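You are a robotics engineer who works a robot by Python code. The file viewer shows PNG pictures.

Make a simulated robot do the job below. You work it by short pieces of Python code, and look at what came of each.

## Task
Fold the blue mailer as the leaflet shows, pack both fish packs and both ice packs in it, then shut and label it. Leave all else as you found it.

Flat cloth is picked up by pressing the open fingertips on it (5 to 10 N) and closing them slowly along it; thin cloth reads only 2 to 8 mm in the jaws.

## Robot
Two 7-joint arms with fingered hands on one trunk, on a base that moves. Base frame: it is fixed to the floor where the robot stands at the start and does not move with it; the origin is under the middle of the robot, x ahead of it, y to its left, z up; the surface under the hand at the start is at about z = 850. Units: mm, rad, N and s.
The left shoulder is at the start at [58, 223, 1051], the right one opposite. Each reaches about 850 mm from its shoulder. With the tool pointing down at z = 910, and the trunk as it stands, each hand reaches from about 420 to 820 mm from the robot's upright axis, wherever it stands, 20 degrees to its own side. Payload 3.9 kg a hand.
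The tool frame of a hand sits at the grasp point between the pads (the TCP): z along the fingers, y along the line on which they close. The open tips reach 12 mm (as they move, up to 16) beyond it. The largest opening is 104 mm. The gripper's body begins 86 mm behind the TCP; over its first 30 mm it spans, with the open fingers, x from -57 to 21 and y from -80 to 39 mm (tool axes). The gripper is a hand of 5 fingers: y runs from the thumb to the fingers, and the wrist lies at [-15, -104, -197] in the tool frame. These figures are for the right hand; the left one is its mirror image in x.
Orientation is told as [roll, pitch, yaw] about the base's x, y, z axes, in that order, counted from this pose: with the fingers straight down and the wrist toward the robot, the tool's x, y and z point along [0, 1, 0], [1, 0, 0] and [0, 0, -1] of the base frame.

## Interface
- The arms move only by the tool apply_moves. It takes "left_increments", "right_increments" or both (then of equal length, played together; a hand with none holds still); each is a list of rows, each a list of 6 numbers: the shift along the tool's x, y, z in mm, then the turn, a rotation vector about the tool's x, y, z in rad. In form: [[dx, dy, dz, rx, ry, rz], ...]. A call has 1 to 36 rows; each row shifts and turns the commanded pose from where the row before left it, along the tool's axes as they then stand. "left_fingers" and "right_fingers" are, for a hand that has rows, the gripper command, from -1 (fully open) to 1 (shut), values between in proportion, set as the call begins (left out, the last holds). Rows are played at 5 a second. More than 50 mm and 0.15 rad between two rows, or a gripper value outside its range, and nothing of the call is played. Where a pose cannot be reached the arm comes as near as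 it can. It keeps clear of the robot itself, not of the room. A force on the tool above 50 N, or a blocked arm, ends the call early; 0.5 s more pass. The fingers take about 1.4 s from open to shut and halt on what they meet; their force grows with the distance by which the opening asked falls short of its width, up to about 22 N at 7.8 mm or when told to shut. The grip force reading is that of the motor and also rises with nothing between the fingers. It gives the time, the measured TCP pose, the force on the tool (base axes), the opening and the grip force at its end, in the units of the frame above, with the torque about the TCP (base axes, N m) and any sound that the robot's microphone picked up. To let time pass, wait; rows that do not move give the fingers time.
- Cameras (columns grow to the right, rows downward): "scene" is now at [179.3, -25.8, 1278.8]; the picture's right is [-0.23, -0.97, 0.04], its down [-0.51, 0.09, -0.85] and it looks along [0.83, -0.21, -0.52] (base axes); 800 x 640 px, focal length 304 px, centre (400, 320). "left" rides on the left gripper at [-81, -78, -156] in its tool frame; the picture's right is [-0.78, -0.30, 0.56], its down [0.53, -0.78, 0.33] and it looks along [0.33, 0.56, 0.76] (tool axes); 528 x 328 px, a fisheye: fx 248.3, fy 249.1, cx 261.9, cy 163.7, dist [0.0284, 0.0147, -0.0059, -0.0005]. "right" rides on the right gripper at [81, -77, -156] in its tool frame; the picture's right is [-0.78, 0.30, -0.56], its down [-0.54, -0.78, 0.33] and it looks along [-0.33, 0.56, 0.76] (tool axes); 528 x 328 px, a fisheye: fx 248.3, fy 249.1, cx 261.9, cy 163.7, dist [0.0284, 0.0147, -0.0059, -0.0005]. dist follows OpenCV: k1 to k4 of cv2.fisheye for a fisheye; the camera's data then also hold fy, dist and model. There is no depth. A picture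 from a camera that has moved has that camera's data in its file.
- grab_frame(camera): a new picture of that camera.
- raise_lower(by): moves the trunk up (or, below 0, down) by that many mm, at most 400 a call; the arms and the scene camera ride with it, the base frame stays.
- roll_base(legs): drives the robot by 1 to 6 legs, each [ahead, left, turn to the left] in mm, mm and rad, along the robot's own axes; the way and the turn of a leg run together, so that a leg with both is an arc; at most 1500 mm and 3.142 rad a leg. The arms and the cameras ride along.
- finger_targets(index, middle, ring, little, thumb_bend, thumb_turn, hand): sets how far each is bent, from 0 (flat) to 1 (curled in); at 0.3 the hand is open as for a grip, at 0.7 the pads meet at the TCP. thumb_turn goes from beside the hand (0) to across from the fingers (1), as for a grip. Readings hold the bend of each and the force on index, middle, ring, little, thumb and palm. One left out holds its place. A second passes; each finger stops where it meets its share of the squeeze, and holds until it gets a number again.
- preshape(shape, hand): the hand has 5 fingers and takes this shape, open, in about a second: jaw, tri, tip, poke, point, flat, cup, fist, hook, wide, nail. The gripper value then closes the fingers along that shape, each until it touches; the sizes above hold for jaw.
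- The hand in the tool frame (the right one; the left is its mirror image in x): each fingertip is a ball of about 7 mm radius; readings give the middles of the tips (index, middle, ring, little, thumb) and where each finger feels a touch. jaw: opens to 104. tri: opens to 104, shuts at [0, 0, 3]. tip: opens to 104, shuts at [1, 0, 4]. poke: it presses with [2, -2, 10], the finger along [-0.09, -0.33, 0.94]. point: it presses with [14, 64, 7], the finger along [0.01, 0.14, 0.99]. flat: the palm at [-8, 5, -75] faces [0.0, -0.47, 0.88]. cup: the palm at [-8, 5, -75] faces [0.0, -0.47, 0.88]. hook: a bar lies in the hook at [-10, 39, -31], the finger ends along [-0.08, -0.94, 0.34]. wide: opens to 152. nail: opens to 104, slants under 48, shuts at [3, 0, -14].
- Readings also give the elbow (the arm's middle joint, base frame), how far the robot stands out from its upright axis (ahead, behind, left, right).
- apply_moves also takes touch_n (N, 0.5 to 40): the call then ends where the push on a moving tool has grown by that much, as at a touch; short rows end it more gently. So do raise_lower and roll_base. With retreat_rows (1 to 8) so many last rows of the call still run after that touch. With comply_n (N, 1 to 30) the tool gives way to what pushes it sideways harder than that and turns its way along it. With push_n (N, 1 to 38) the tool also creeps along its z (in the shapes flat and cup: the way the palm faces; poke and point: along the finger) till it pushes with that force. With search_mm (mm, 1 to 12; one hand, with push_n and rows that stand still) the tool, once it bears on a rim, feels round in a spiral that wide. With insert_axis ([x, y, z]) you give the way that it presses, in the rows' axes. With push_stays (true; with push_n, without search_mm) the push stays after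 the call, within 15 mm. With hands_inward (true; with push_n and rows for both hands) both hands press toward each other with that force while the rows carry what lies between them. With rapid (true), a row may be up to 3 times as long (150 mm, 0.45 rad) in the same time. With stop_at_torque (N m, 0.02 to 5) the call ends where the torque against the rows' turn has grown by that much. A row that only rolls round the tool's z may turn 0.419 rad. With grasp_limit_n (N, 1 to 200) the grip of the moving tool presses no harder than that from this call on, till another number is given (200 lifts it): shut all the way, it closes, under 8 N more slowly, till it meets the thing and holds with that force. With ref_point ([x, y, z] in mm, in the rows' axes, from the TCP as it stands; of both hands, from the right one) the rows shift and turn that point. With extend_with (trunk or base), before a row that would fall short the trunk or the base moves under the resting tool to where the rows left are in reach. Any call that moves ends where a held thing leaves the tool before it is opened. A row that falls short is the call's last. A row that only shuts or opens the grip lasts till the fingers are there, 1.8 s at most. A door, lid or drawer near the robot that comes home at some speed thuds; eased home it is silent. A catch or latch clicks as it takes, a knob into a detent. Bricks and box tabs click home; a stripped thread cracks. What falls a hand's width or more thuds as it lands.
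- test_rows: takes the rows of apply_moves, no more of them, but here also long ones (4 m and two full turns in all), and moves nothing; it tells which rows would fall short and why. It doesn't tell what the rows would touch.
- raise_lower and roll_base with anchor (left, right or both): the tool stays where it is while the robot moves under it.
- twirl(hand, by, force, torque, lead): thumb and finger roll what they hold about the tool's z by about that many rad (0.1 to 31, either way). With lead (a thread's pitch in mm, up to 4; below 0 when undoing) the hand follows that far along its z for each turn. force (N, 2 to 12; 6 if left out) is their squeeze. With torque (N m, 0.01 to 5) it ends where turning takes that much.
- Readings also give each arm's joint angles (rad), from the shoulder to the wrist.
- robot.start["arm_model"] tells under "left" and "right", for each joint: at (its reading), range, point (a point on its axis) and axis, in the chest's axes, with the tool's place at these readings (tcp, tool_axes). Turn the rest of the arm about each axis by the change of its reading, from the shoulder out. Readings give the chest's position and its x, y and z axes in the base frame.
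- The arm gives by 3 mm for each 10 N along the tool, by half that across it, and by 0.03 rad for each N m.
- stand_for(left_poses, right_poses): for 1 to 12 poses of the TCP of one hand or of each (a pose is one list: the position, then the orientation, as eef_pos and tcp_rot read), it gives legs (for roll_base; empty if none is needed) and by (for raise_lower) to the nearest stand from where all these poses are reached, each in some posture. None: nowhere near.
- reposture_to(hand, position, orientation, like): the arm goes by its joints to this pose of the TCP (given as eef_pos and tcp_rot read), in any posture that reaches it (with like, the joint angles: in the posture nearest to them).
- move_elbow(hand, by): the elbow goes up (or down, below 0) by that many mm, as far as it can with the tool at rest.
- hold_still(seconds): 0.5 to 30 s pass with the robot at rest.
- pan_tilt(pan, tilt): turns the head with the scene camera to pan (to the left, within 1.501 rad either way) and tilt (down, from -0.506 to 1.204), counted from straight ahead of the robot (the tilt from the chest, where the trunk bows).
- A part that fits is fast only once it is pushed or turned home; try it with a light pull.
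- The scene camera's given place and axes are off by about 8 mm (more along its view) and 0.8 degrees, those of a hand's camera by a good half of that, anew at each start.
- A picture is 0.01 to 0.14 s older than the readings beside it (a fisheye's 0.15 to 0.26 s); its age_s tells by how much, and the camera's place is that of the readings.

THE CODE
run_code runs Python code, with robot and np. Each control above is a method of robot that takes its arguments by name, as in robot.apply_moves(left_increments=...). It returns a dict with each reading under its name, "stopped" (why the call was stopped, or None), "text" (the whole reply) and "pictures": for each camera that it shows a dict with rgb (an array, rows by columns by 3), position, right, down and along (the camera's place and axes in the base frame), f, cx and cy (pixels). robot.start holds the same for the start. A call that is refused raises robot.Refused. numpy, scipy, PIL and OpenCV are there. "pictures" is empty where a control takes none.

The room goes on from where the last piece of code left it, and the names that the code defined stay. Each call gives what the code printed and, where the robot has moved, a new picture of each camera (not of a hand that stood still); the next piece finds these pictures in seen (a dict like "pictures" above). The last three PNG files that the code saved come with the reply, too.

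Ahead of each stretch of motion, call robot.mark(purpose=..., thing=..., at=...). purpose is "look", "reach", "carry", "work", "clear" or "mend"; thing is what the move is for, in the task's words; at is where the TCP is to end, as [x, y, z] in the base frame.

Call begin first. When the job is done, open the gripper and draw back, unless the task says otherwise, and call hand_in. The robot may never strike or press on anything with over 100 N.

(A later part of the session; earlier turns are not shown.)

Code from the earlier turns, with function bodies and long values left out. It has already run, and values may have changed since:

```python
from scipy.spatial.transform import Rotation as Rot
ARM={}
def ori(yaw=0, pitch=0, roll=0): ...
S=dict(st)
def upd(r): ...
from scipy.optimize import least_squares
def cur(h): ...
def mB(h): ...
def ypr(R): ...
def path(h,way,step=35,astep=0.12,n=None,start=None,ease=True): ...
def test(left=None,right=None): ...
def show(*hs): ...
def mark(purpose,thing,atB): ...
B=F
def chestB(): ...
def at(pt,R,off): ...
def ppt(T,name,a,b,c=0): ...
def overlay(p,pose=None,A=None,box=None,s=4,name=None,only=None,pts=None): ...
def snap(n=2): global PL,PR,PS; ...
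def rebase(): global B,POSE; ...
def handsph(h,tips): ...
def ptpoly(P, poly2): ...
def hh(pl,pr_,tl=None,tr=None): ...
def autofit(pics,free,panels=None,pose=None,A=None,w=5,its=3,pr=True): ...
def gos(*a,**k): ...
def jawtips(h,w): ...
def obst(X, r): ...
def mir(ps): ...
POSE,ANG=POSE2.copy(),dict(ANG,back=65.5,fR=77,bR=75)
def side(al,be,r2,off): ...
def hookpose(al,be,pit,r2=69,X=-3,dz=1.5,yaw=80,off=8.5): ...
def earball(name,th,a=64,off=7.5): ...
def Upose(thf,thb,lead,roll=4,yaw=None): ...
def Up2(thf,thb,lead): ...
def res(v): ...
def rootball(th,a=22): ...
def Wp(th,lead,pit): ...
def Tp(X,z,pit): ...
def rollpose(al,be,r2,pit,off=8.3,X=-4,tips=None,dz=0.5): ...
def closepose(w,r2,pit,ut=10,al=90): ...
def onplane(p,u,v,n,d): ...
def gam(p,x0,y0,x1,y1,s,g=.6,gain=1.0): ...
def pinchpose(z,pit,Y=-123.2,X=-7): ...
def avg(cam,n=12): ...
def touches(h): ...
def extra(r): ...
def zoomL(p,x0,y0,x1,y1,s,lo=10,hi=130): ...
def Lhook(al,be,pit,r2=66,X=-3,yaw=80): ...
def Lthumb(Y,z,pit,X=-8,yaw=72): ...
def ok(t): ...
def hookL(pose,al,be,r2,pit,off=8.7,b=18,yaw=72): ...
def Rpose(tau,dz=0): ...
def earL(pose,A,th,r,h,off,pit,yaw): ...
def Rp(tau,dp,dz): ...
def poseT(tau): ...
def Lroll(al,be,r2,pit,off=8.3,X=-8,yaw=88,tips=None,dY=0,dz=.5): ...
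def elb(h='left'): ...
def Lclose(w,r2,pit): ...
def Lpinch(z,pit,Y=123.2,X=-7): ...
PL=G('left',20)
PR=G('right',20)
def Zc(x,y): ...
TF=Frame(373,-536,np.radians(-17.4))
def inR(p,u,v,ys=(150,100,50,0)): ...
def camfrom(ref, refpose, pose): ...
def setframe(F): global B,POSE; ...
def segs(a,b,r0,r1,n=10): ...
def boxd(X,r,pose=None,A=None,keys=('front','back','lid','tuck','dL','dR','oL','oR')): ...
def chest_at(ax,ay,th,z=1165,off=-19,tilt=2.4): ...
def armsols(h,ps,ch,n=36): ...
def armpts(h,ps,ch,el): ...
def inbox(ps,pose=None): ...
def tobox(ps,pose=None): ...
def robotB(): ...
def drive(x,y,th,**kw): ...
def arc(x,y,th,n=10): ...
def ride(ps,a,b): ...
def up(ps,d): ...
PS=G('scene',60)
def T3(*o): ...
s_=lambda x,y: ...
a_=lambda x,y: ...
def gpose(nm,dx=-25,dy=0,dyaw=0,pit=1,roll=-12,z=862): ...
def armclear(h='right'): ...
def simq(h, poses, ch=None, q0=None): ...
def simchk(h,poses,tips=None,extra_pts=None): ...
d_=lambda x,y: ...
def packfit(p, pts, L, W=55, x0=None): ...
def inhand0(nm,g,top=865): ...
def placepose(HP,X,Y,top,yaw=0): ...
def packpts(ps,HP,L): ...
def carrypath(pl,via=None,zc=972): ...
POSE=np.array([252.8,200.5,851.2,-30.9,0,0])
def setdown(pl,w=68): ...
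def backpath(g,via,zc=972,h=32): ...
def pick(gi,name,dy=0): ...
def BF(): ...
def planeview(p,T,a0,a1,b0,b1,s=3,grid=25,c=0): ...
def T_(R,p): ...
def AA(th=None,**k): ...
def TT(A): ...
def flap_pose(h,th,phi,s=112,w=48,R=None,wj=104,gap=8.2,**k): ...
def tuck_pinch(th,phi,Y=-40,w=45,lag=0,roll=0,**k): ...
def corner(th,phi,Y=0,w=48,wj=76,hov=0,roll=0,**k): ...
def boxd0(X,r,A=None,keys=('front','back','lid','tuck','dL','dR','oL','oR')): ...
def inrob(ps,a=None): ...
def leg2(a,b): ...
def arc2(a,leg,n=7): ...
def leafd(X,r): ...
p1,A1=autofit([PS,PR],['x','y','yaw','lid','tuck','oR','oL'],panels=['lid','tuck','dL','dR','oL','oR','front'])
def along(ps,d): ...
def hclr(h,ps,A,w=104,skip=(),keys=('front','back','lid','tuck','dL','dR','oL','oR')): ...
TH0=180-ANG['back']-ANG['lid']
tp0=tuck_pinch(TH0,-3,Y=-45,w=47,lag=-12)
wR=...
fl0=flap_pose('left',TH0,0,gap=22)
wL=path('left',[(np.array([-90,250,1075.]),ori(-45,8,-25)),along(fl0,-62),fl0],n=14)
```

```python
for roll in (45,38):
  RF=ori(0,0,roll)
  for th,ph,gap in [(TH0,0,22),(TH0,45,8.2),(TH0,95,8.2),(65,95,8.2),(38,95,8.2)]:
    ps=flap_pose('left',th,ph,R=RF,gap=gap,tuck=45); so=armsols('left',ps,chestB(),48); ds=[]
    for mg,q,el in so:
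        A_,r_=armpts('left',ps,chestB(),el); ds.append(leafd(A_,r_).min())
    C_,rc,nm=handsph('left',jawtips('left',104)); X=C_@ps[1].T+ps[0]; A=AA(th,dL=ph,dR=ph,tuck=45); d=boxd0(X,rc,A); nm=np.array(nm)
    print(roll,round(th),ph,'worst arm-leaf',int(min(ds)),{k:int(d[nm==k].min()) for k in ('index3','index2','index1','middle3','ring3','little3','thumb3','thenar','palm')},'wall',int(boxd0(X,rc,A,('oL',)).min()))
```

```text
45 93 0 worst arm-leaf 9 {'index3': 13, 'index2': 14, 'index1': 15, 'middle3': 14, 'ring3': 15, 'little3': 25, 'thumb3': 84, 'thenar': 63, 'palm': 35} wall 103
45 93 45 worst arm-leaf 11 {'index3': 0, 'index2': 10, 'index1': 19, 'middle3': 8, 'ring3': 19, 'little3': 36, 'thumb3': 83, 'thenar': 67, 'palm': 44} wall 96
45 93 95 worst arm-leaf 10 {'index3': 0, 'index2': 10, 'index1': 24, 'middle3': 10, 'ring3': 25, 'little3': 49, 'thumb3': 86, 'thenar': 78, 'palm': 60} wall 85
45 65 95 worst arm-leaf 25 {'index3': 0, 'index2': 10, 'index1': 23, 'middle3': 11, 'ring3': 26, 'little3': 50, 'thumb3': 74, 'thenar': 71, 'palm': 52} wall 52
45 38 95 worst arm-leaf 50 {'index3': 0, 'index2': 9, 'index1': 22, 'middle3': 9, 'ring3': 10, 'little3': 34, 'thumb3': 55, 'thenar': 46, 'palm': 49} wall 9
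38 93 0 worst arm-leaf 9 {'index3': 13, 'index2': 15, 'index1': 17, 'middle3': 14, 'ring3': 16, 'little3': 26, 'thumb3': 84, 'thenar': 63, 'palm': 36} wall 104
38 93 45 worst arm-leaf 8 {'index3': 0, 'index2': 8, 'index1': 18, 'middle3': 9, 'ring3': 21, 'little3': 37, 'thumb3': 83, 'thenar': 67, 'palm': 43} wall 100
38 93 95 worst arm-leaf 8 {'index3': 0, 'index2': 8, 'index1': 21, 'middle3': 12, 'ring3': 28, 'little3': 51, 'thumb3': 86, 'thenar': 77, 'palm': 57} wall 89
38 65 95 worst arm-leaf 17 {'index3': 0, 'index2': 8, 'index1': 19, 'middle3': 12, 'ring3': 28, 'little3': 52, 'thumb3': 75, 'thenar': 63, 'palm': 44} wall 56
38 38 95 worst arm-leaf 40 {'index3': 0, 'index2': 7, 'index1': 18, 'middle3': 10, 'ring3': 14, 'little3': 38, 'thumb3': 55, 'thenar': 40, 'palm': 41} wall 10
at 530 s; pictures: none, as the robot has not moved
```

```python
RF=ori(0,0,43)
wR=path('right',[(np.array([30,-44,1182.]),ori(0,7,0)),(np.array([88,-45,1186.]),ori(0,6,0)),(tp0[0]+[-3,0,32],tp0[1]),tp0],n=16)
fl0=flap_pose('left',TH0,0,gap=22,R=RF)
wL=path('left',[(np.array([-90,245,1075.]),ori(-40,8,-27)),along(fl0,-62),fl0],n=16)
t=test(left=wL,right=wR); assert ok(t)
print(min(hclr('right',p_,ANG,50)[0] for p_ in wR),min(hclr('left',p_,ANG)[0] for p_ in wL))
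mark('reach','tuck flap of the lid',tp0[0])
r=gos(left=wL,right=wR,left_fingers=-1,right_fingers=1-50/52); armclear('left'); armclear('right')
snap(2)
overlay(PS,box=(250,150,520,420),s=4,name='b.png',only=['lid','tuck','dL','dR','oL','sL','front','back','oR','sR']);
```

```text
every row is in reach
left fingertips at the last pose, as now bent (base frame): [[851.0, -377.0, 1042.0], [860.0, -369.0, 1030.0], [872.0, -359.0, 1022.0], [887.0, -349.0, 1021.0], [820.0, -334.0, 1039.0]]
right fingertips at the last pose, as now bent (base frame): [[737.0, -554.0, 1138.0], [724.0, -566.0, 1138.0], [712.0, -576.0, 1142.0], [700.0, -587.0, 1155.0], [678.0, -496.0, 1131.0]]
15 15
t 534.4 stopped: None
left pos [  59.2  169.7 1040.9] ypr [  0.2  -0.2 -42.9] err [-0.6  0.2 -0.3] 0.3 F [ 0.2 -0.4  1.1] w 98.4 ff [0.0, 0.0, 0.0, 0.1, 0.0, 0.0] q [ 1.43  1.02 -1.26  1.63  1.62 -0.79  0.82]
right pos [ 105.   -44.2 1137.3] ypr [ 0.2  5.5 -0.3] err [ 0.8  0.8 -0.7] 0.4 F [ 0.  -0.1 -0.3] w 49.6 ff [0.1, 0.0, 0.1, 0.1, 0.1, 0.0] q [ 1.71  0.17 -1.14  1.22  0.87 -1.58  0.89]
elbow [-303.  466. 1132.] arm leaf 39 box 175 | hand leaf 162 box 13
elbow [-178. -287. 1197.] arm leaf 553 box 158 | hand leaf 473 box 20
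at 534 s; pictures: scene, right, left, b.png
```

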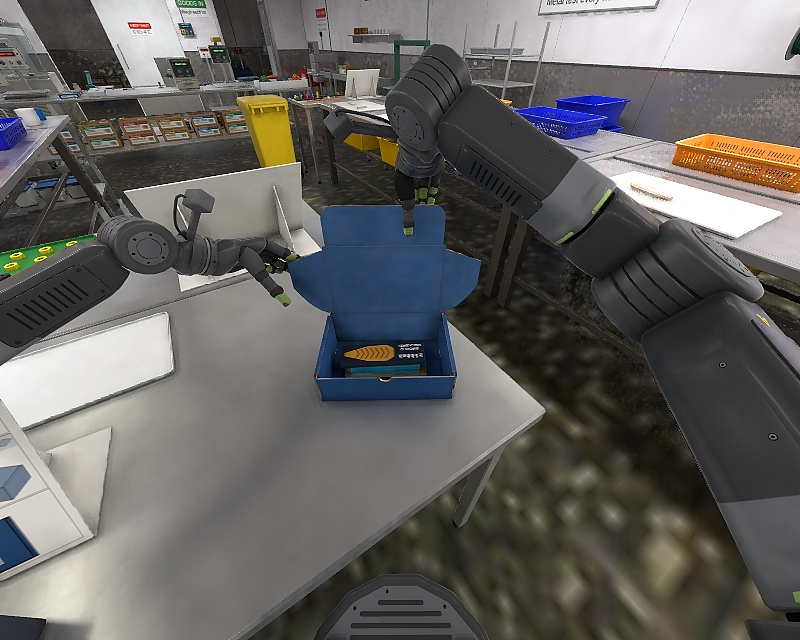

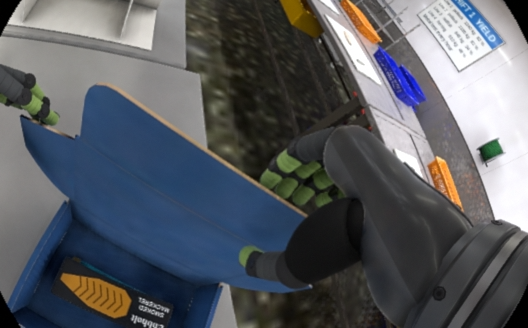

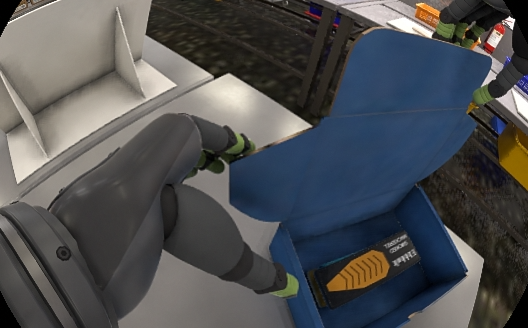

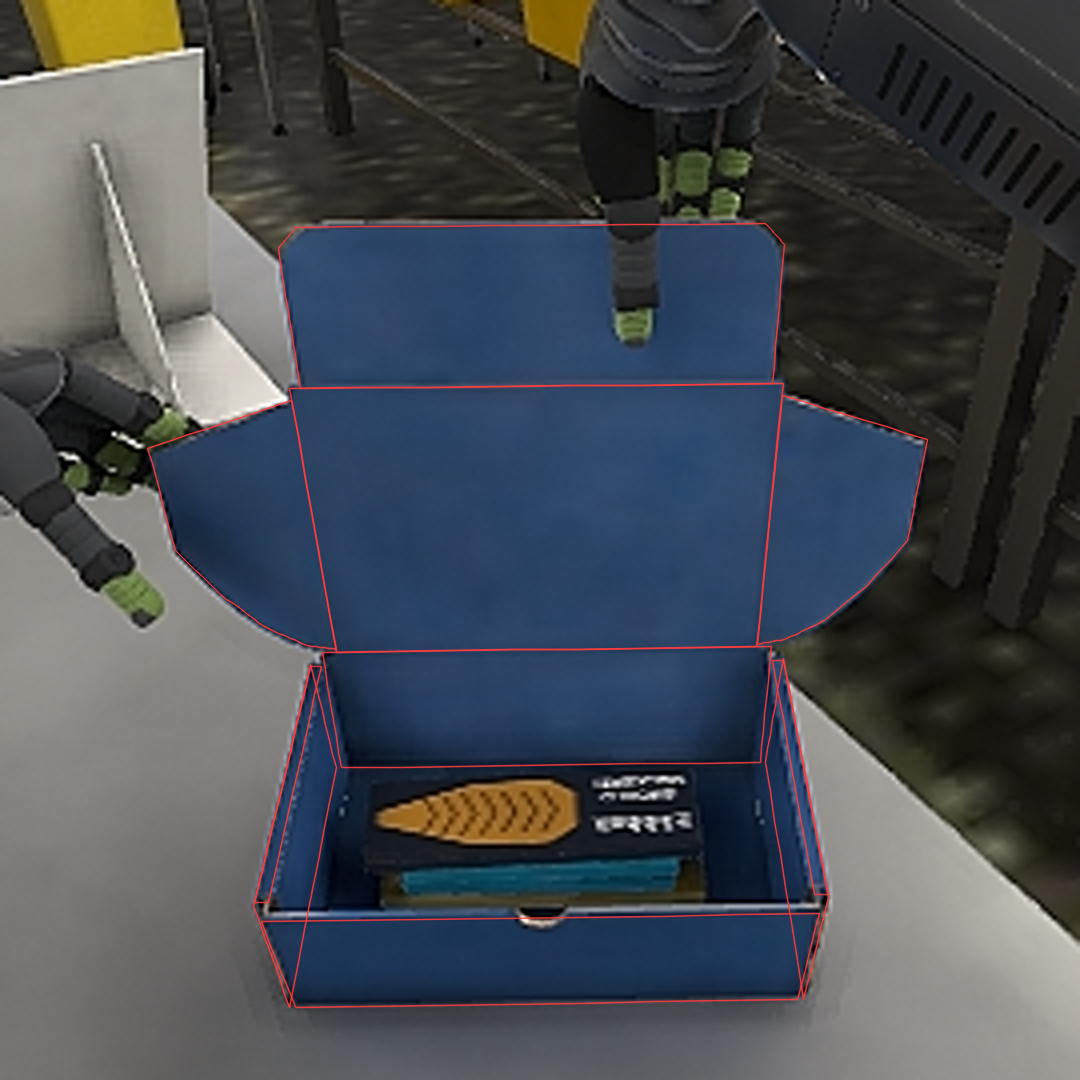

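```python
c=cur('right')
ws=[tuck_pinch(TH0+1,ph,Y=-45,w=47,lag=np.interp(ph,[-3,45,100],[-12,-6,10])) for ph in np.linspace(-3,102,16)[1:]]
t=test(right=ws); assert ok(t)
print([round(np.degrees(Rot.from_matrix(a[1].T@b[1]).magnitude()),1) for a,b in zip([c]+ws,ws)])
print([hclr('right',p_,AA(TH0),0,keys=('front','oL','oR','dL','dR'))[0] for p_ in ws]); simchk('right',ws)
mark('work','tuck flap of the lid',ws[-1][0])
r=gos(right=[c]*4,right_fingers=1,grasp_limit_n=7); touches('right')
r=gos(right=ws[:8]); touches('right')
snap(2)
overlay(PL,A=AA(TH0+1,tuck=53),s=2,name='b.png',only=['lid','tuck','dL','dR','oL','sL','front','back','oR','sR']);
```

```text
every row is in reach
right fingertips at the last pose, as now bent (base frame): [[679.0, -488.0, 1114.0], [666.0, -499.0, 1114.0], [652.0, -507.0, 1115.0], [632.0, -508.0, 1117.0], [672.0, -489.0, 1050.0]]
[np.float64(5.1), np.float64(6.1), np.float64(6.1), np.float64(6.1), np.float64(6.1), np.float64(6.1), np.float64(6.0), np.float64(5.0), np.float64(5.0), np.float64(5.0), np.float64(5.0), np.float64(5.0), np.float64(5.0), np.float64(5.0), np.float64(5.5)]
[64, 64, 63, 63, 62, 62, 61, 60, 60, 59, 58, 57, 57, 53, 28]
  sim min: arm-leaf 458 arm-box 34 hand-leaf 386 hand-box -8 margin 44 low 939 at [14 14 14  4 14 14] of 15 end elbow [-211. -349. 1051.]
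t 537.2 stopped: None
right pos [ 105.   -44.5 1137.3] ypr [ 0.2  5.4 -0.2] err [ 0.8  0.5 -0.7] 0.4 F [-0.6  0.2  0.7] w 0.0 ff [5.1, 0.1, 1.4, 1.2, 7.9, 0.1] q [ 1.71  0.17 -1.14  1.22  0.88 -1.58  0.88]
   i [ 104.   -37.3 1132.9]   r [ 105.7  -72.5 1138.9]   l [ 105.9  -87.6 1150.2]   T [ 101.9  -44.7 1133.1]
t 539.3 stopped: None
right pos [  61.5  -44.5 1125.8] ypr [ 0.7 52.5 -0.2] err [-3.   0.5  4.9] 0.5 F [-1.6  1.   9.5] w 0.0 ff [5.9, 0.4, 2.9, 3.3, 8.2, 0.0] q [ 1.52  0.41 -1.44  1.95 -0.04 -1.51  1.45]
   i [  63.9  -39.4 1123.4]   m [  62.8  -55.8 1124.2]   r [  61.1  -72.8 1126.7]   l [  52.3  -87.9 1135.9]   T [  62.2  -44.3 1120.7]
at 539 s; pictures: scene, right, b.png
```

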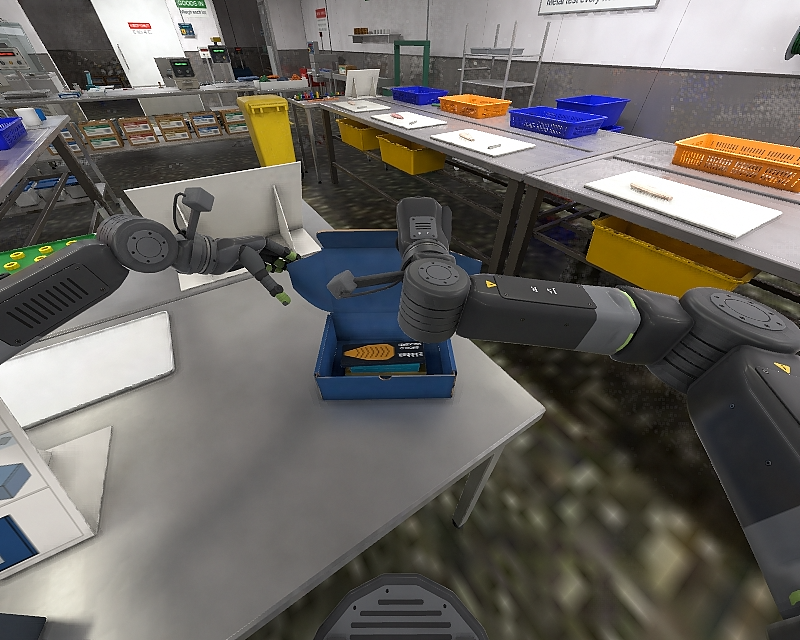

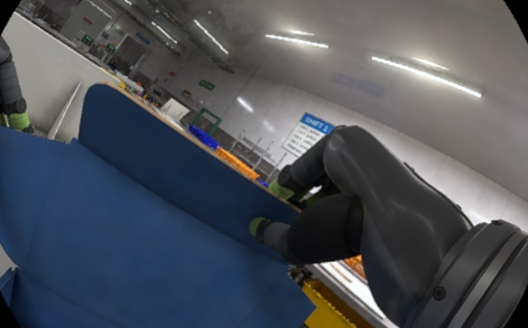

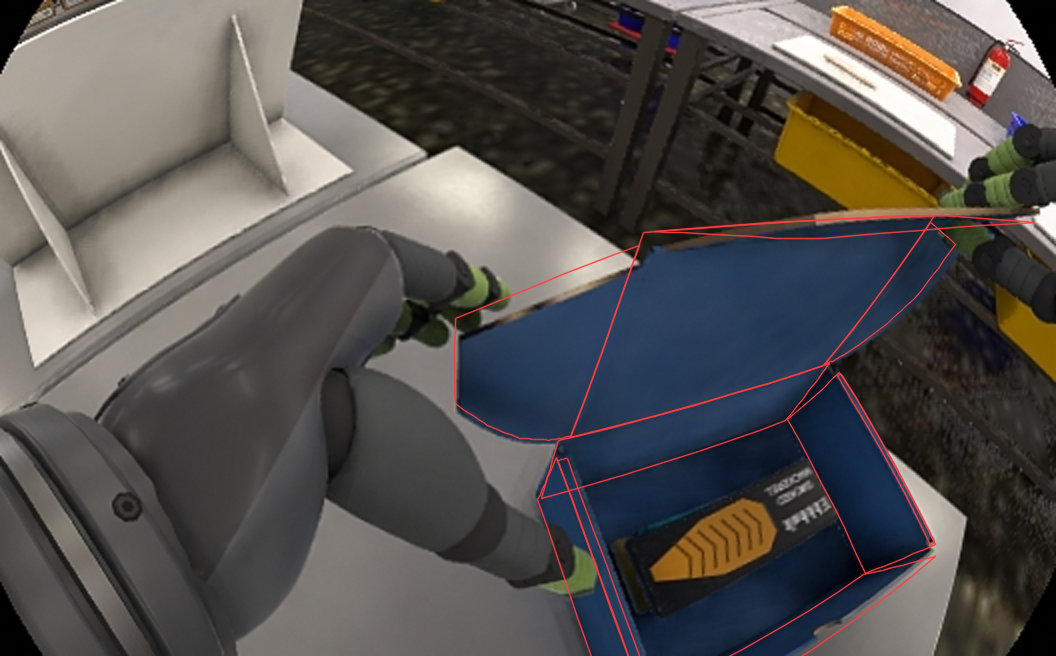

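```python
print([k for k in S if 'right' in k])
r=upd(robot.hold_still(seconds=0.5)); show('right')
tq=[k for k in S if 'right' in k and 'torque' in k][0]; Tq=np.array(S[tq])@B.R; F=np.array(S['right_wrist_force'])@B.R; print(Tq,F)
cr=ppt(TT(AA(TH0-1)),'tuck',0,-45); print(cr,'moment about crease (Nmm)',Tq[1]*1000+np.cross(mB('right')[0]-cr,F)[1])
```

```text
['right_eef_pos', 'right_tcp_rot', 'right_wrist_force', 'right_wrist_torque', 'right_gripper_width', 'right_finger_force', 'right_shape', 'right_bend', 'right_finger forces', 'right_fingertips', 'right_joint angles', 'right_elbow', "right joints allow a turn about the tool's z of", 'right_touch', 'stopped in row 6 (right hand)', 'right_mean force', 'right_still pressing with', 'stopped in row 4 (right hand)', 'stopped in row 3 (right hand)', 'stopped in row 5 (right hand)', 'stopped in row 2 (right hand)']
right pos [  61.5  -44.5 1125.6] ypr [ 0.4 52.5 -0.1] err [-3.   0.5  4.7] 0.4 F [-1.2  1.2  8.7] w 0.0 ff [5.4, 0.4, 2.9, 3.5, 8.3, 0.0] q [ 1.52  0.41 -1.44  1.95 -0.04 -1.51  1.45]
[-0.2   0.09  0.11] [-1.22  1.19  8.7 ]
[  96.68  -45.   1088.41] moment about crease (Nmm) 353.69860481823304
at 540 s; pictures: scene
```

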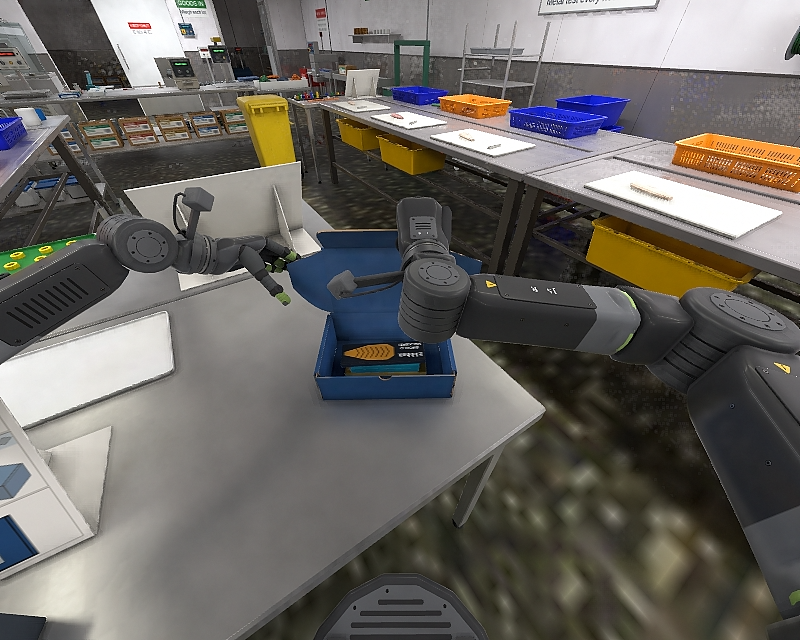

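```python
def mom(h='right',th=None,pt=None):
    Tq=np.array(S[h+'_wrist_torque'])@B.R; F=np.array(S[h+'_wrist_force'])@B.R; T=TT(AA(TH0 if th is None else th)); p=mB(h)[0]
    print(h,'T',Tq.round(3),'F',F.round(1),'M crease',int(Tq[1]*1000+np.cross(p-ppt(T,'tuck',0,0),F)[1]),'M hinge',int(Tq[1]*1000+np.cross(p-ppt(T,'lid',0,0),F)[1]))
r=gos(right=ws[8:]+[ws[-1]]*2); touches('right'); mom(); print(S['right_mean force']); armclear('right')
snap(2)
overlay(PL,A=AA(TH0+1,tuck=100),s=2,name='b.png',only=['lid','tuck','dL','dR','oL','sL','front','back','oR','sR']);
```

```text
t 541.8 stopped: None
right pos [  52.1  -45.  1084.5] ypr [-3.9 87.8  4.1] err [-0.5  0.   2.6] 0.3 F [-0.8 -0.5  4.7] w 0.0 ff [10.1, 0.8, 0.7, 0.0, 6.5, 0.0] q [ 1.32  0.38 -1.76  1.77 -0.96 -1.6   1.83]
   i [  57.7  -38.9 1084.4]   m [  55.6  -55.8 1084.9]   r [  52.1  -71.5 1082.9]   T [  54.1  -45.  1080.4]
right T [-0.01 -0.06  0.02] F [-0.8 -0.5  4.7] M crease 168 M hinge -1
[-0.38, 0.85, 4.92]
elbow [-208. -351. 1065.] arm leaf 460 box 36 | hand leaf 387 box 30
at 542 s; pictures: scene, right, b.png
```

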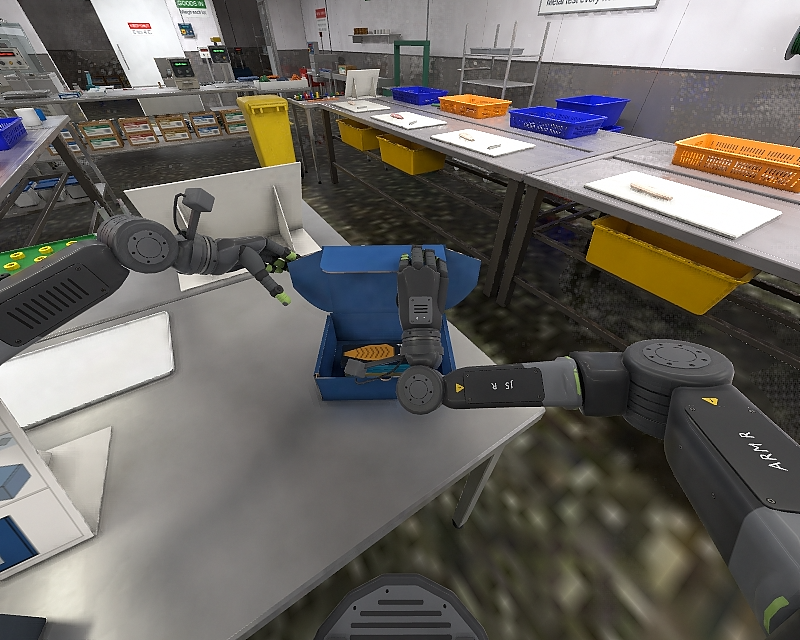

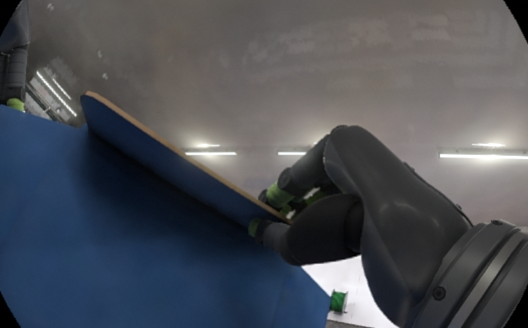

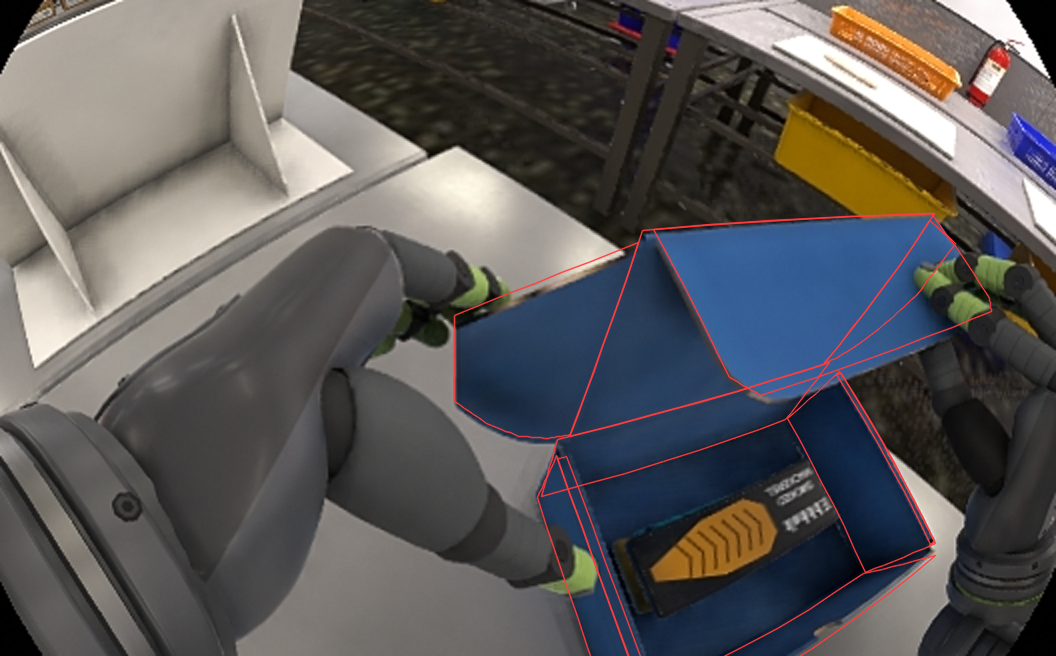

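```python
print(np.array(S['left_fingertips']).round(1))
TIPL=np.array(S['left_fingertips'][0],float)
def fpose(h,th,phi,s=117,w=54,R=None,gap=8.2,tip=None,**k):
    T=TT(AA(th,dR=phi,**k)); p=ppt(T,'dR',w,s,-gap); R=RF if R is None else R
    ps=at(p,R,(TIPL*[-1,1,1]) if tip is None else tip); return ps if h=='right' else mir(ps)
wl=[fpose('left',TH0+1,0,gap=14)]+[fpose('left',TH0+1,ph) for ph in np.linspace(0,92,11)]
t=test(left=wl+[wl[-1]]*2); assert ok(t)
print([hh(a,mB('right'))[0] for a in wl])
mark('work','left dust flap of the lid',wl[-1][0])
r=gos(left=wl+[wl[-1]]*2); touches('left'); print(S['left_mean force'],(np.array(S['left_mean force'])@B.R).round(1)); show('right'); armclear('left')
snap(2)
overlay(PL,A=AA(TH0+1,tuck=100,dL=92),s=2,name='b.png',only=['lid','tuck','dL','dR','oL','sL','front','back','oR','sR']);
```

```text
[[ -6.7  57.5   2.7]
 [ 10.8  59.7   4.5]
 [ 27.9  59.5   1.3]
 [ 42.7  56.8 -18.8]
 [ -0.2 -59.7   1.8]]
every row is in reach
left fingertips at the last pose, as now bent (base frame): [[793.0, -374.0, 1053.0], [803.0, -366.0, 1040.0], [814.0, -357.0, 1030.0], [831.0, -339.0, 1035.0], [720.0, -282.0, 1049.0]]
[140, 136, 132, 126, 120, 113, 106, 98, 90, 82, 74, 67]
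t 544.7 stopped: None
left pos [ -12.5  129.8 1051.9] ypr [  0.6  -0.3 -42.8] err [-0.1  1.8  1.2] 0.7 F [ 0.5  2.7 -1.4] w 98.8 ff [2.4, 0.1, 0.0, 0.0, 0.0, 0.0] q [ 1.46  1.11 -1.28  1.96  1.42 -0.8   1.18]
   i [  48.5  118.1 1053.9]
[2.0, 1.41, -1.3] [ 0.2  2.4 -1.3]
right pos [  52.5  -44.9 1084.1] ypr [-5.1 87.8  5.4] err [-0.1  0.1  2.2] 0.4 F [-0.8 -1.1  4.8] w 0.0 ff [10.2, 0.9, 0.0, 0.1, 6.1, 0.0] q [ 1.32  0.38 -1.76  1.77 -0.96 -1.6   1.83]
elbow [-329.  485. 1140.] arm leaf 70 box 216 | hand leaf 175 box 35
at 545 s; pictures: scene, left, b.png
```

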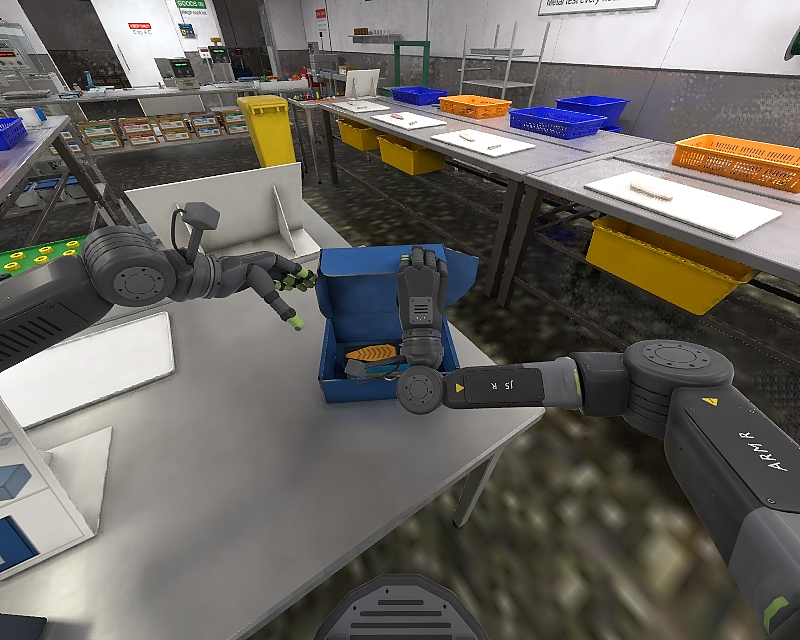

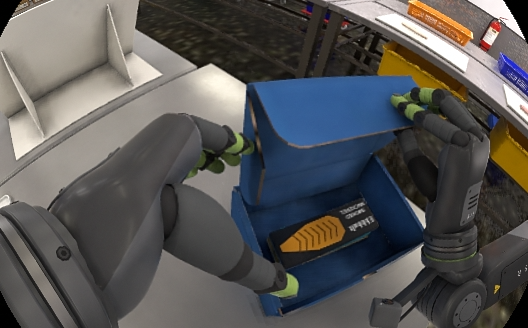

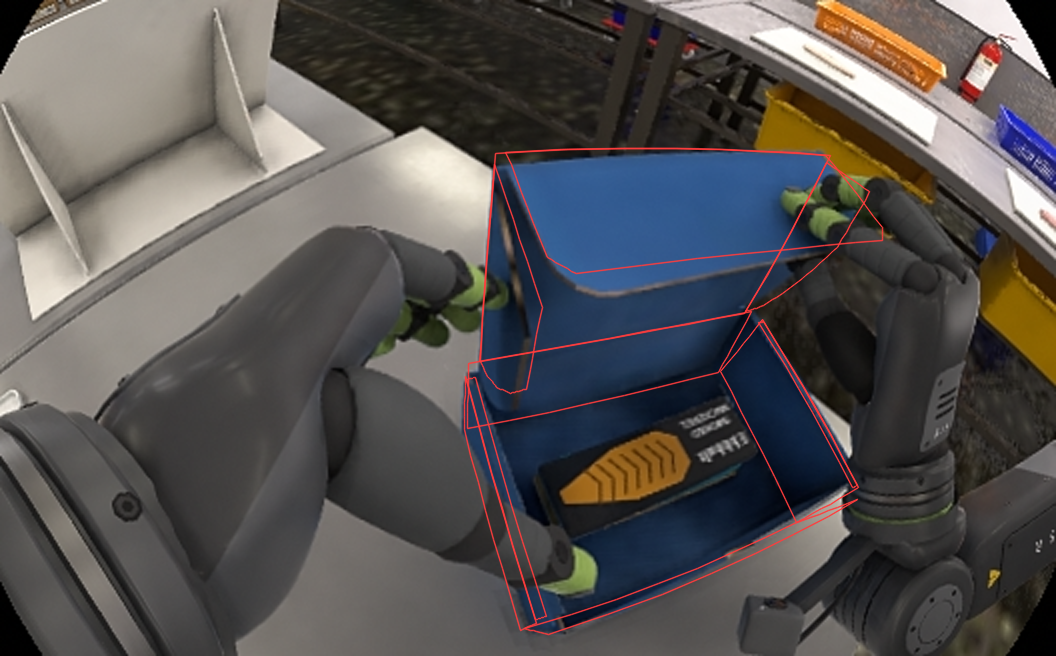

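```python
Ag=AA(TH0,tuck=102,dL=85); pg=POSE.copy(); pg[:2]=[-2,-5]; pg[3]=3
p1,A1=autofit([PS,PL],['x','y','yaw','lid'],panels=['lid','dR','oL','oR','front'],pose=pg,A=Ag,w=6)
overlay(PS,p1,A1,box=(270,190,500,420),s=4,name='a.png',only=['lid','tuck','dL','dR','oL','sL','front','back','oR','sR'])
overlay(PL,p1,A1,box=(200,50,460,328),s=4,name='b.png',only=['lid','tuck','dL','dR','oL','sL','front','back','oR','sR']);
```

```text
autofit 44 med 0.28 {'x': 2.5, 'y': -2.9, 'yaw': 3.8, 'lid': 5.1}
at 545 s; pictures: a.png, b.png
```

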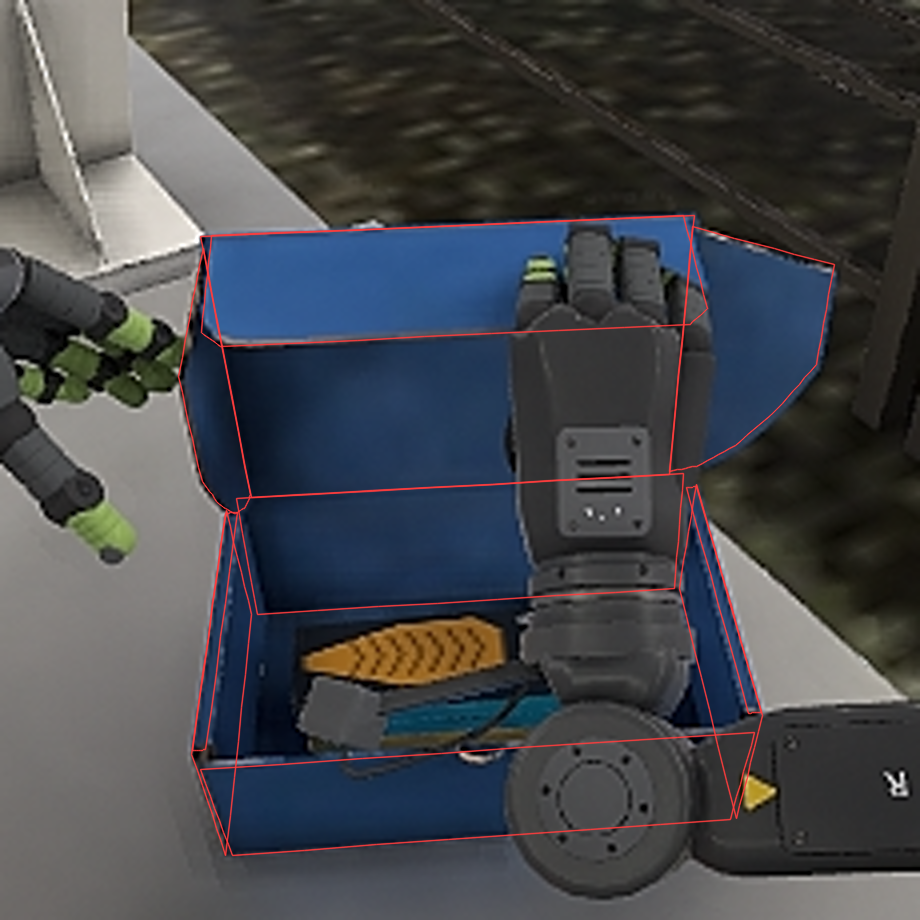

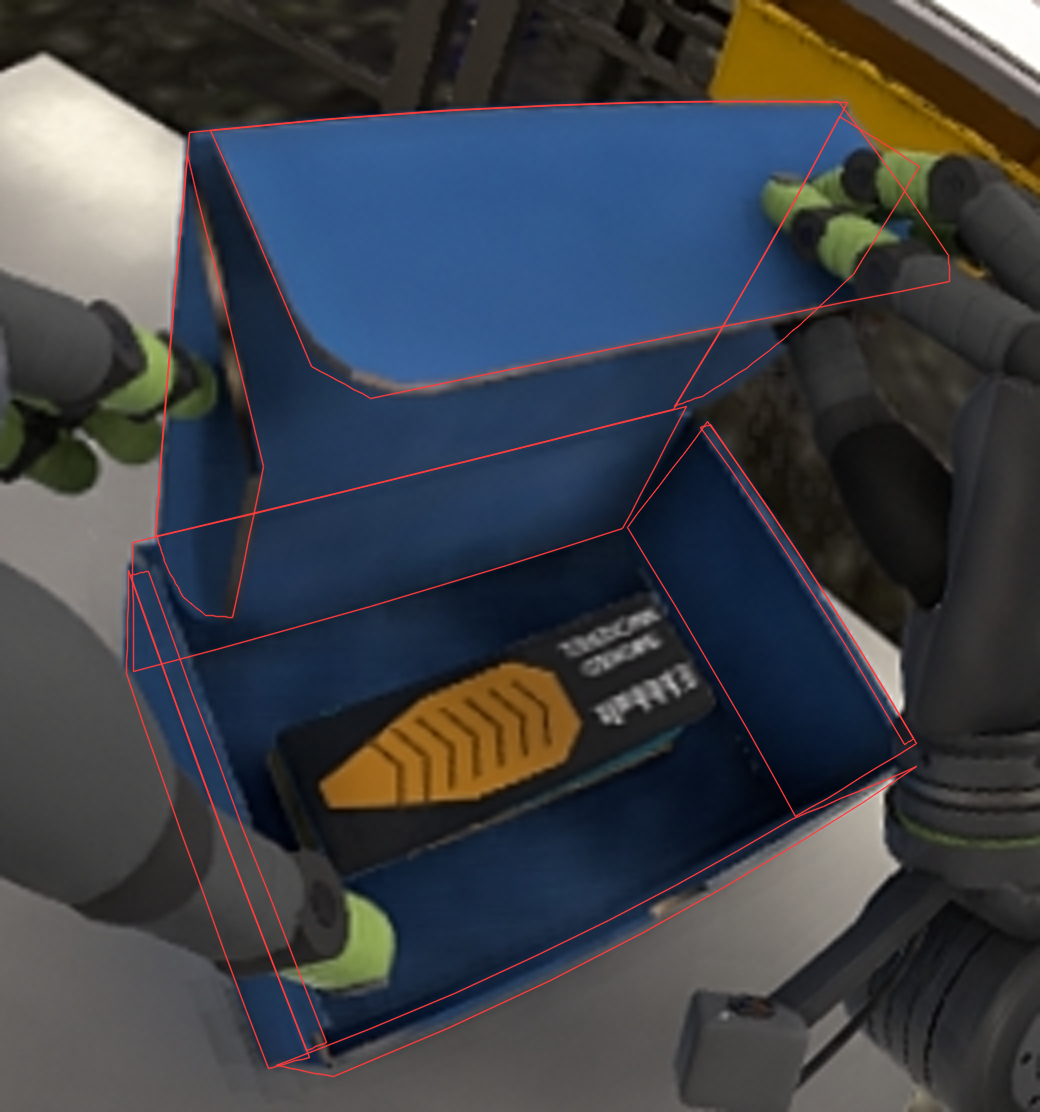

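```python
POSE[:4]=[2.3,-2.9,851.2,3.6]; ANG.update(lid=5.0); rebase(); TH0=180-ANG['back']-ANG['lid']
cl=cur('left'); sol=least_squares(lambda v: fpose('left',TH0,v[0],s=v[1],w=v[2],R=mir(cl)[1])[0]-mB('left')[0],[85,117,45]); print(sol.x); phL,sL,wL_=sol.x
c=cur('right'); print(c[0],ypr(c[1]))
fr0=fpose('right',TH0,0,gap=20,w=50)
way=[(c[0]+[-10,-2,14],ori(-3,78,0)),(np.array([-8,-75,1112.]),ori(-2,60,8)),(np.array([-5,-175,1122.]),ori(0,25,28)),along(fr0,-60),fr0]
wR=[c,up(c,4)]+path('right',way,n=16,start=up(c,4))
ease=[fpose('left',TH0,ph,s=sL,w=wL_) for ph in (phL-3,phL-8,phL-13,phL-15)]
wL=ease+[ease[-1]]*(len(wR)-len(ease))
t=test(left=wL,right=wR)
for tk in (42,55): print([hclr('right',p_,AA(TH0,tuck=tk,dL=70),104)[0] for p_ in wR])
print([hh(a,b,None,jawtips('right',104))[0] for a,b in zip(wL,wR)]); simchk('right',wR)
print([round(float(np.degrees(Rot.from_matrix(a[1].T@b[1]).magnitude())),1) for a,b in zip([c]+wR,wR)])
```

```text
B [ 670.51 -422.45    0.  ] -45.4
[ 90.16 120.26  44.71]
[  47.5   -45.17 1081.92] [-3.6 87.7  0. ]
every row is in reach
left fingertips at the last pose, as now bent (base frame): [[806.0, -367.0, 1053.0], [814.0, -359.0, 1041.0], [825.0, -349.0, 1031.0], [841.0, -330.0, 1036.0], [727.0, -280.0, 1050.0]]
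right fingertips at the last pose, as now bent (base frame): [[596.0, -582.0, 1047.0], [587.0, -592.0, 1036.0], [578.0, -602.0, 1027.0], [564.0, -615.0, 1026.0], [583.0, -576.0, 1044.0]]
[-8, -6, -4, 1, 7, 15, 17, 15, 15, 24, 36, 51, 59, 43, 34, 32, 14, 14]
[3, 7, 10, 16, 16, 19, 20, 19, 20, 28, 39, 53, 59, 43, 34, 32, 14, 14]
[65, 67, 71, 85, 119, 156, 190, 212, 233, 258, 279, 299, 308, 316, 324, 331, 304, 291]
  sim min: arm-leaf 458 arm-box 38 hand-leaf 386 hand-box 1 margin 23 low 939 at [ 0  0  0 17  7  0] of 18 end elbow [-310. -456. 1121.]
[0.0, 0.0, 3.7, 7.3, 7.4, 7.4, 7.4, 7.4, 7.4, 7.4, 7.4, 7.4, 7.4, 7.4, 7.4, 6.8, 0.0, 0.0]
at 545 s; pictures: scene
```

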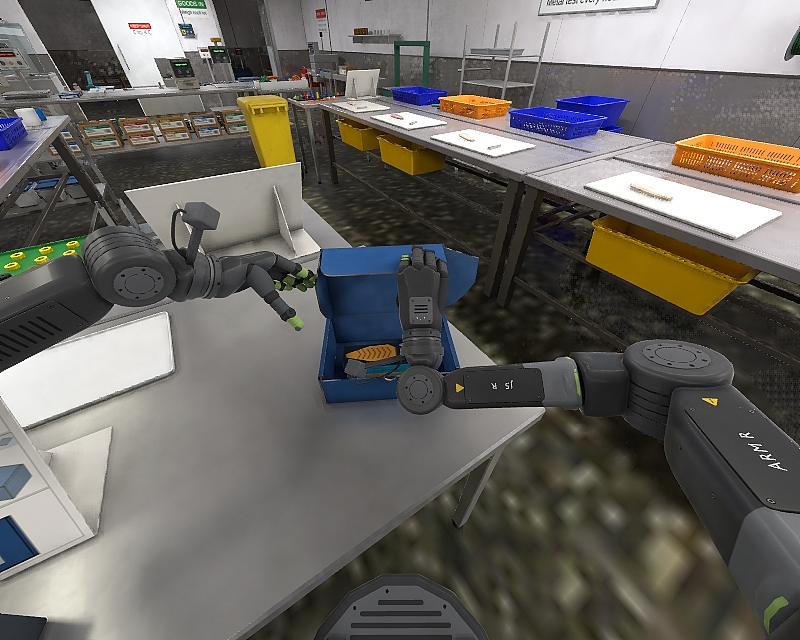

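```python
wR=[c,up(c,2),up(c,5),up(c,8)]+path('right',[(c[0]+[-12,-2,18],ori(-3,77,0))]+way[1:],n=16,start=up(c,8))
wL=ease+[ease[-1]]*(len(wR)-len(ease))
t=test(left=wL,right=wR); assert ok(t)
mark('reach','right dust flap of the lid',fr0[0])
r=gos(left=wL,right=wR,right_fingers=-1,grasp_limit_n=200); touches('left'); armclear('right')
snap(2)
overlay(PL,A=AA(TH0,tuck=50,dL=70),box=(200,20,460,328),s=3,name='b.png',only=['lid','tuck','dL','dR','oL','sL','front','back','oR','sR'])
overlay(PR,A=AA(TH0,tuck=50,dL=70),box=(20,0,330,328),s=3,name='a.png',only=['lid','tuck','dL','dR','oL','sL','front','back','oR','sR']);
```

```text
every row is in reach
left fingertips at the last pose, as now bent (base frame): [[806.0, -367.0, 1053.0], [814.0, -359.0, 1041.0], [825.0, -349.0, 1031.0], [841.0, -330.0, 1036.0], [727.0, -280.0, 1050.0]]
right fingertips at the last pose, as now bent (base frame): [[596.0, -582.0, 1047.0], [587.0, -592.0, 1036.0], [578.0, -602.0, 1028.0], [564.0, -615.0, 1026.0], [583.0, -576.0, 1044.0]]
t 549.7 stopped: None
left pos [  -2.4  141.  1051.2] ypr [  0.3   0.1 -43. ] err [ 0.9 -0.1 -0.6] 0.3 F [0.9 1.6 0. ] w 96.2 ff [1.6, 0.1, 0.0, 0.1, 0.0, 0.0] q [ 1.46  1.14 -1.28  1.99  1.35 -0.8   1.26]
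right pos [  57.2 -173.1 1046.4] ypr [-0.1 -0.1 43. ] err [-0.4 -1.4  0.4] 0.2 F [ 0.1  0.1 -0.6] w 101.7 ff [0.0, 0.0, 0.0, 0.0, 0.0, 0.0] q [ 1.6   0.88 -1.47  1.54  1.75 -0.73  0.76]
   i [  47.7  128.7 1052. ]
elbow [-312. -467. 1154.] arm leaf 689 box 181 | hand leaf 659 box 14
at 551 s; pictures: scene, right, left, b.png, a.png
```

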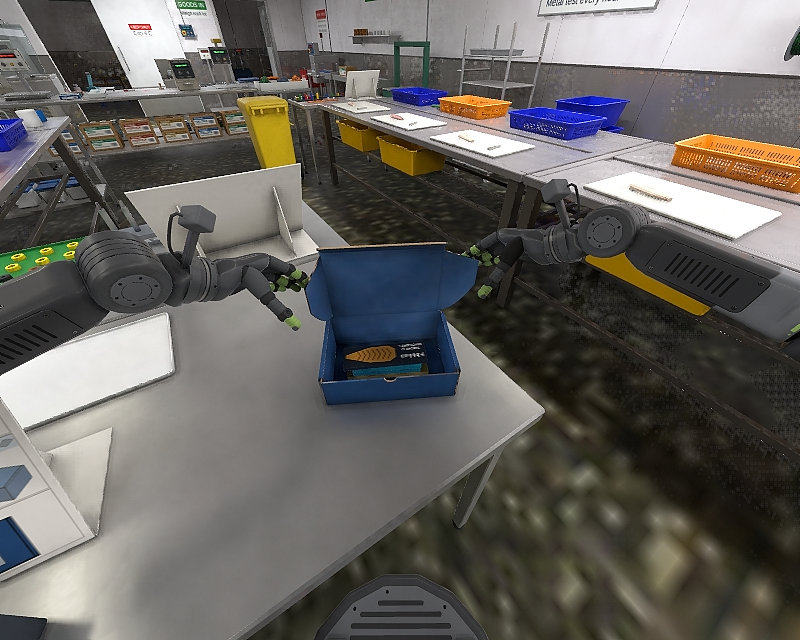

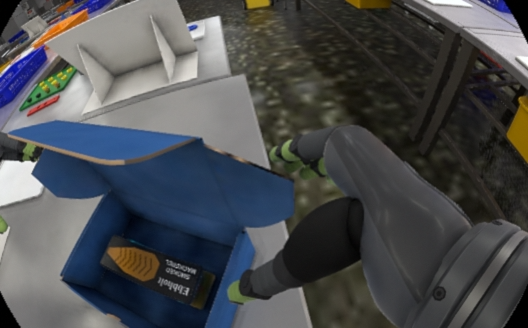

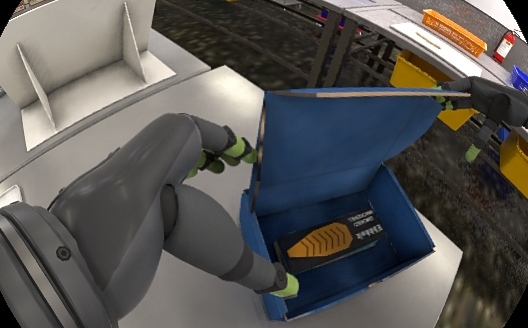

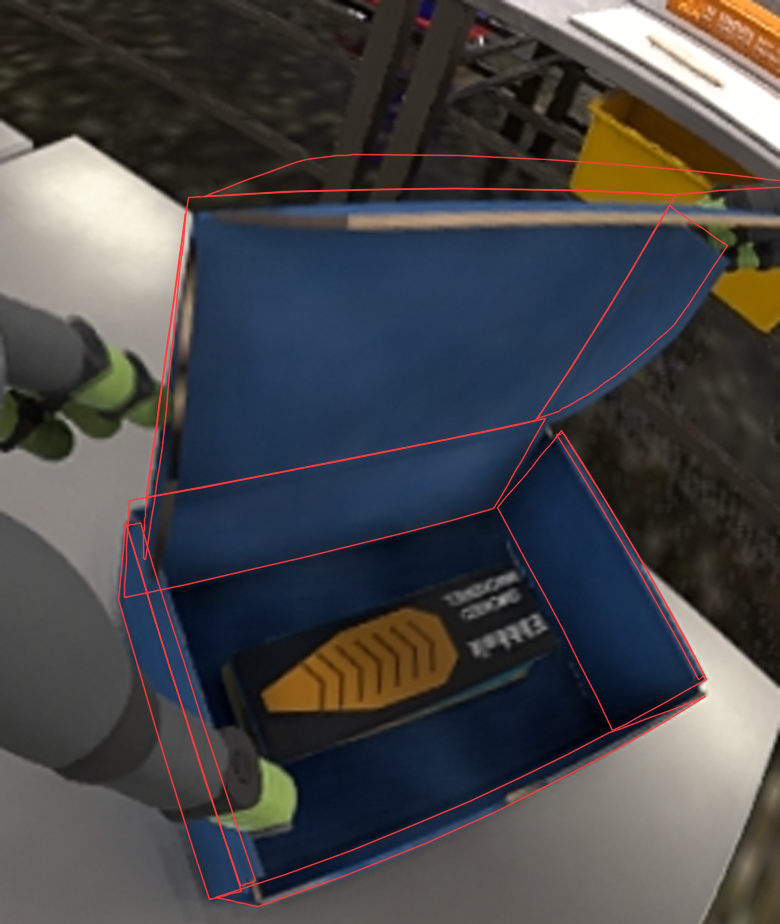

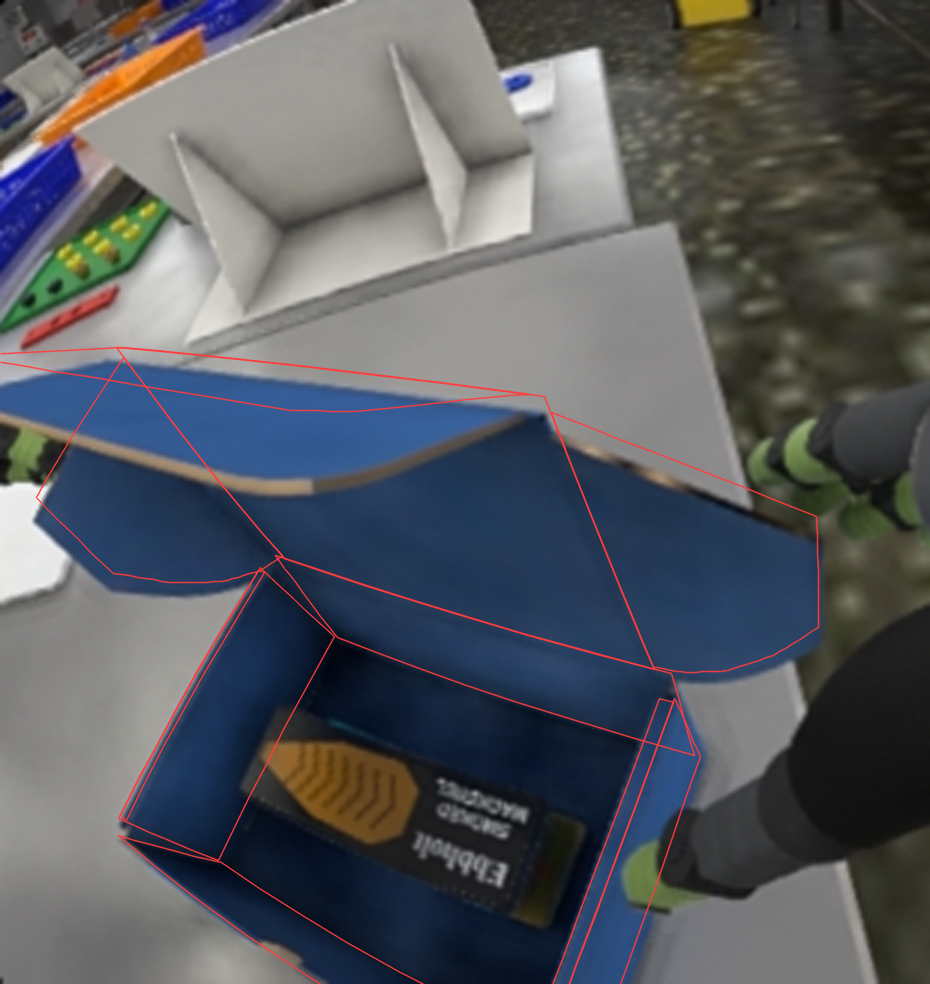

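```python
Ag=AA(TH0-2,tuck=61,dL=70,dR=1)
p1,A1=autofit([PS,PL,PR],['x','y','yaw','lid','back','dL','dR','front'],panels=['lid','dR','dL','oL','oR','front'],A=Ag,w=6)
ov=['lid','tuck','dL','dR','oL','sL','front','back','oR','sR']
overlay(PS,p1,A1,box=(270,190,500,420),s=4,name='c.png',only=ov)
overlay(PL,p1,A1,box=(200,60,480,328),s=3,name='b.png',only=ov)
overlay(PR,p1,A1,box=(0,90,330,328),s=3,name='a.png',only=ov);
```

```text
autofit 126 med 0.29 {'x': 3.2, 'y': -1.2, 'yaw': 0.5, 'lid': 0.8, 'back': 88.2, 'dL': 72.1, 'dR': 3.9, 'front': 81.1}
at 551 s; pictures: c.png, b.png, a.png
```

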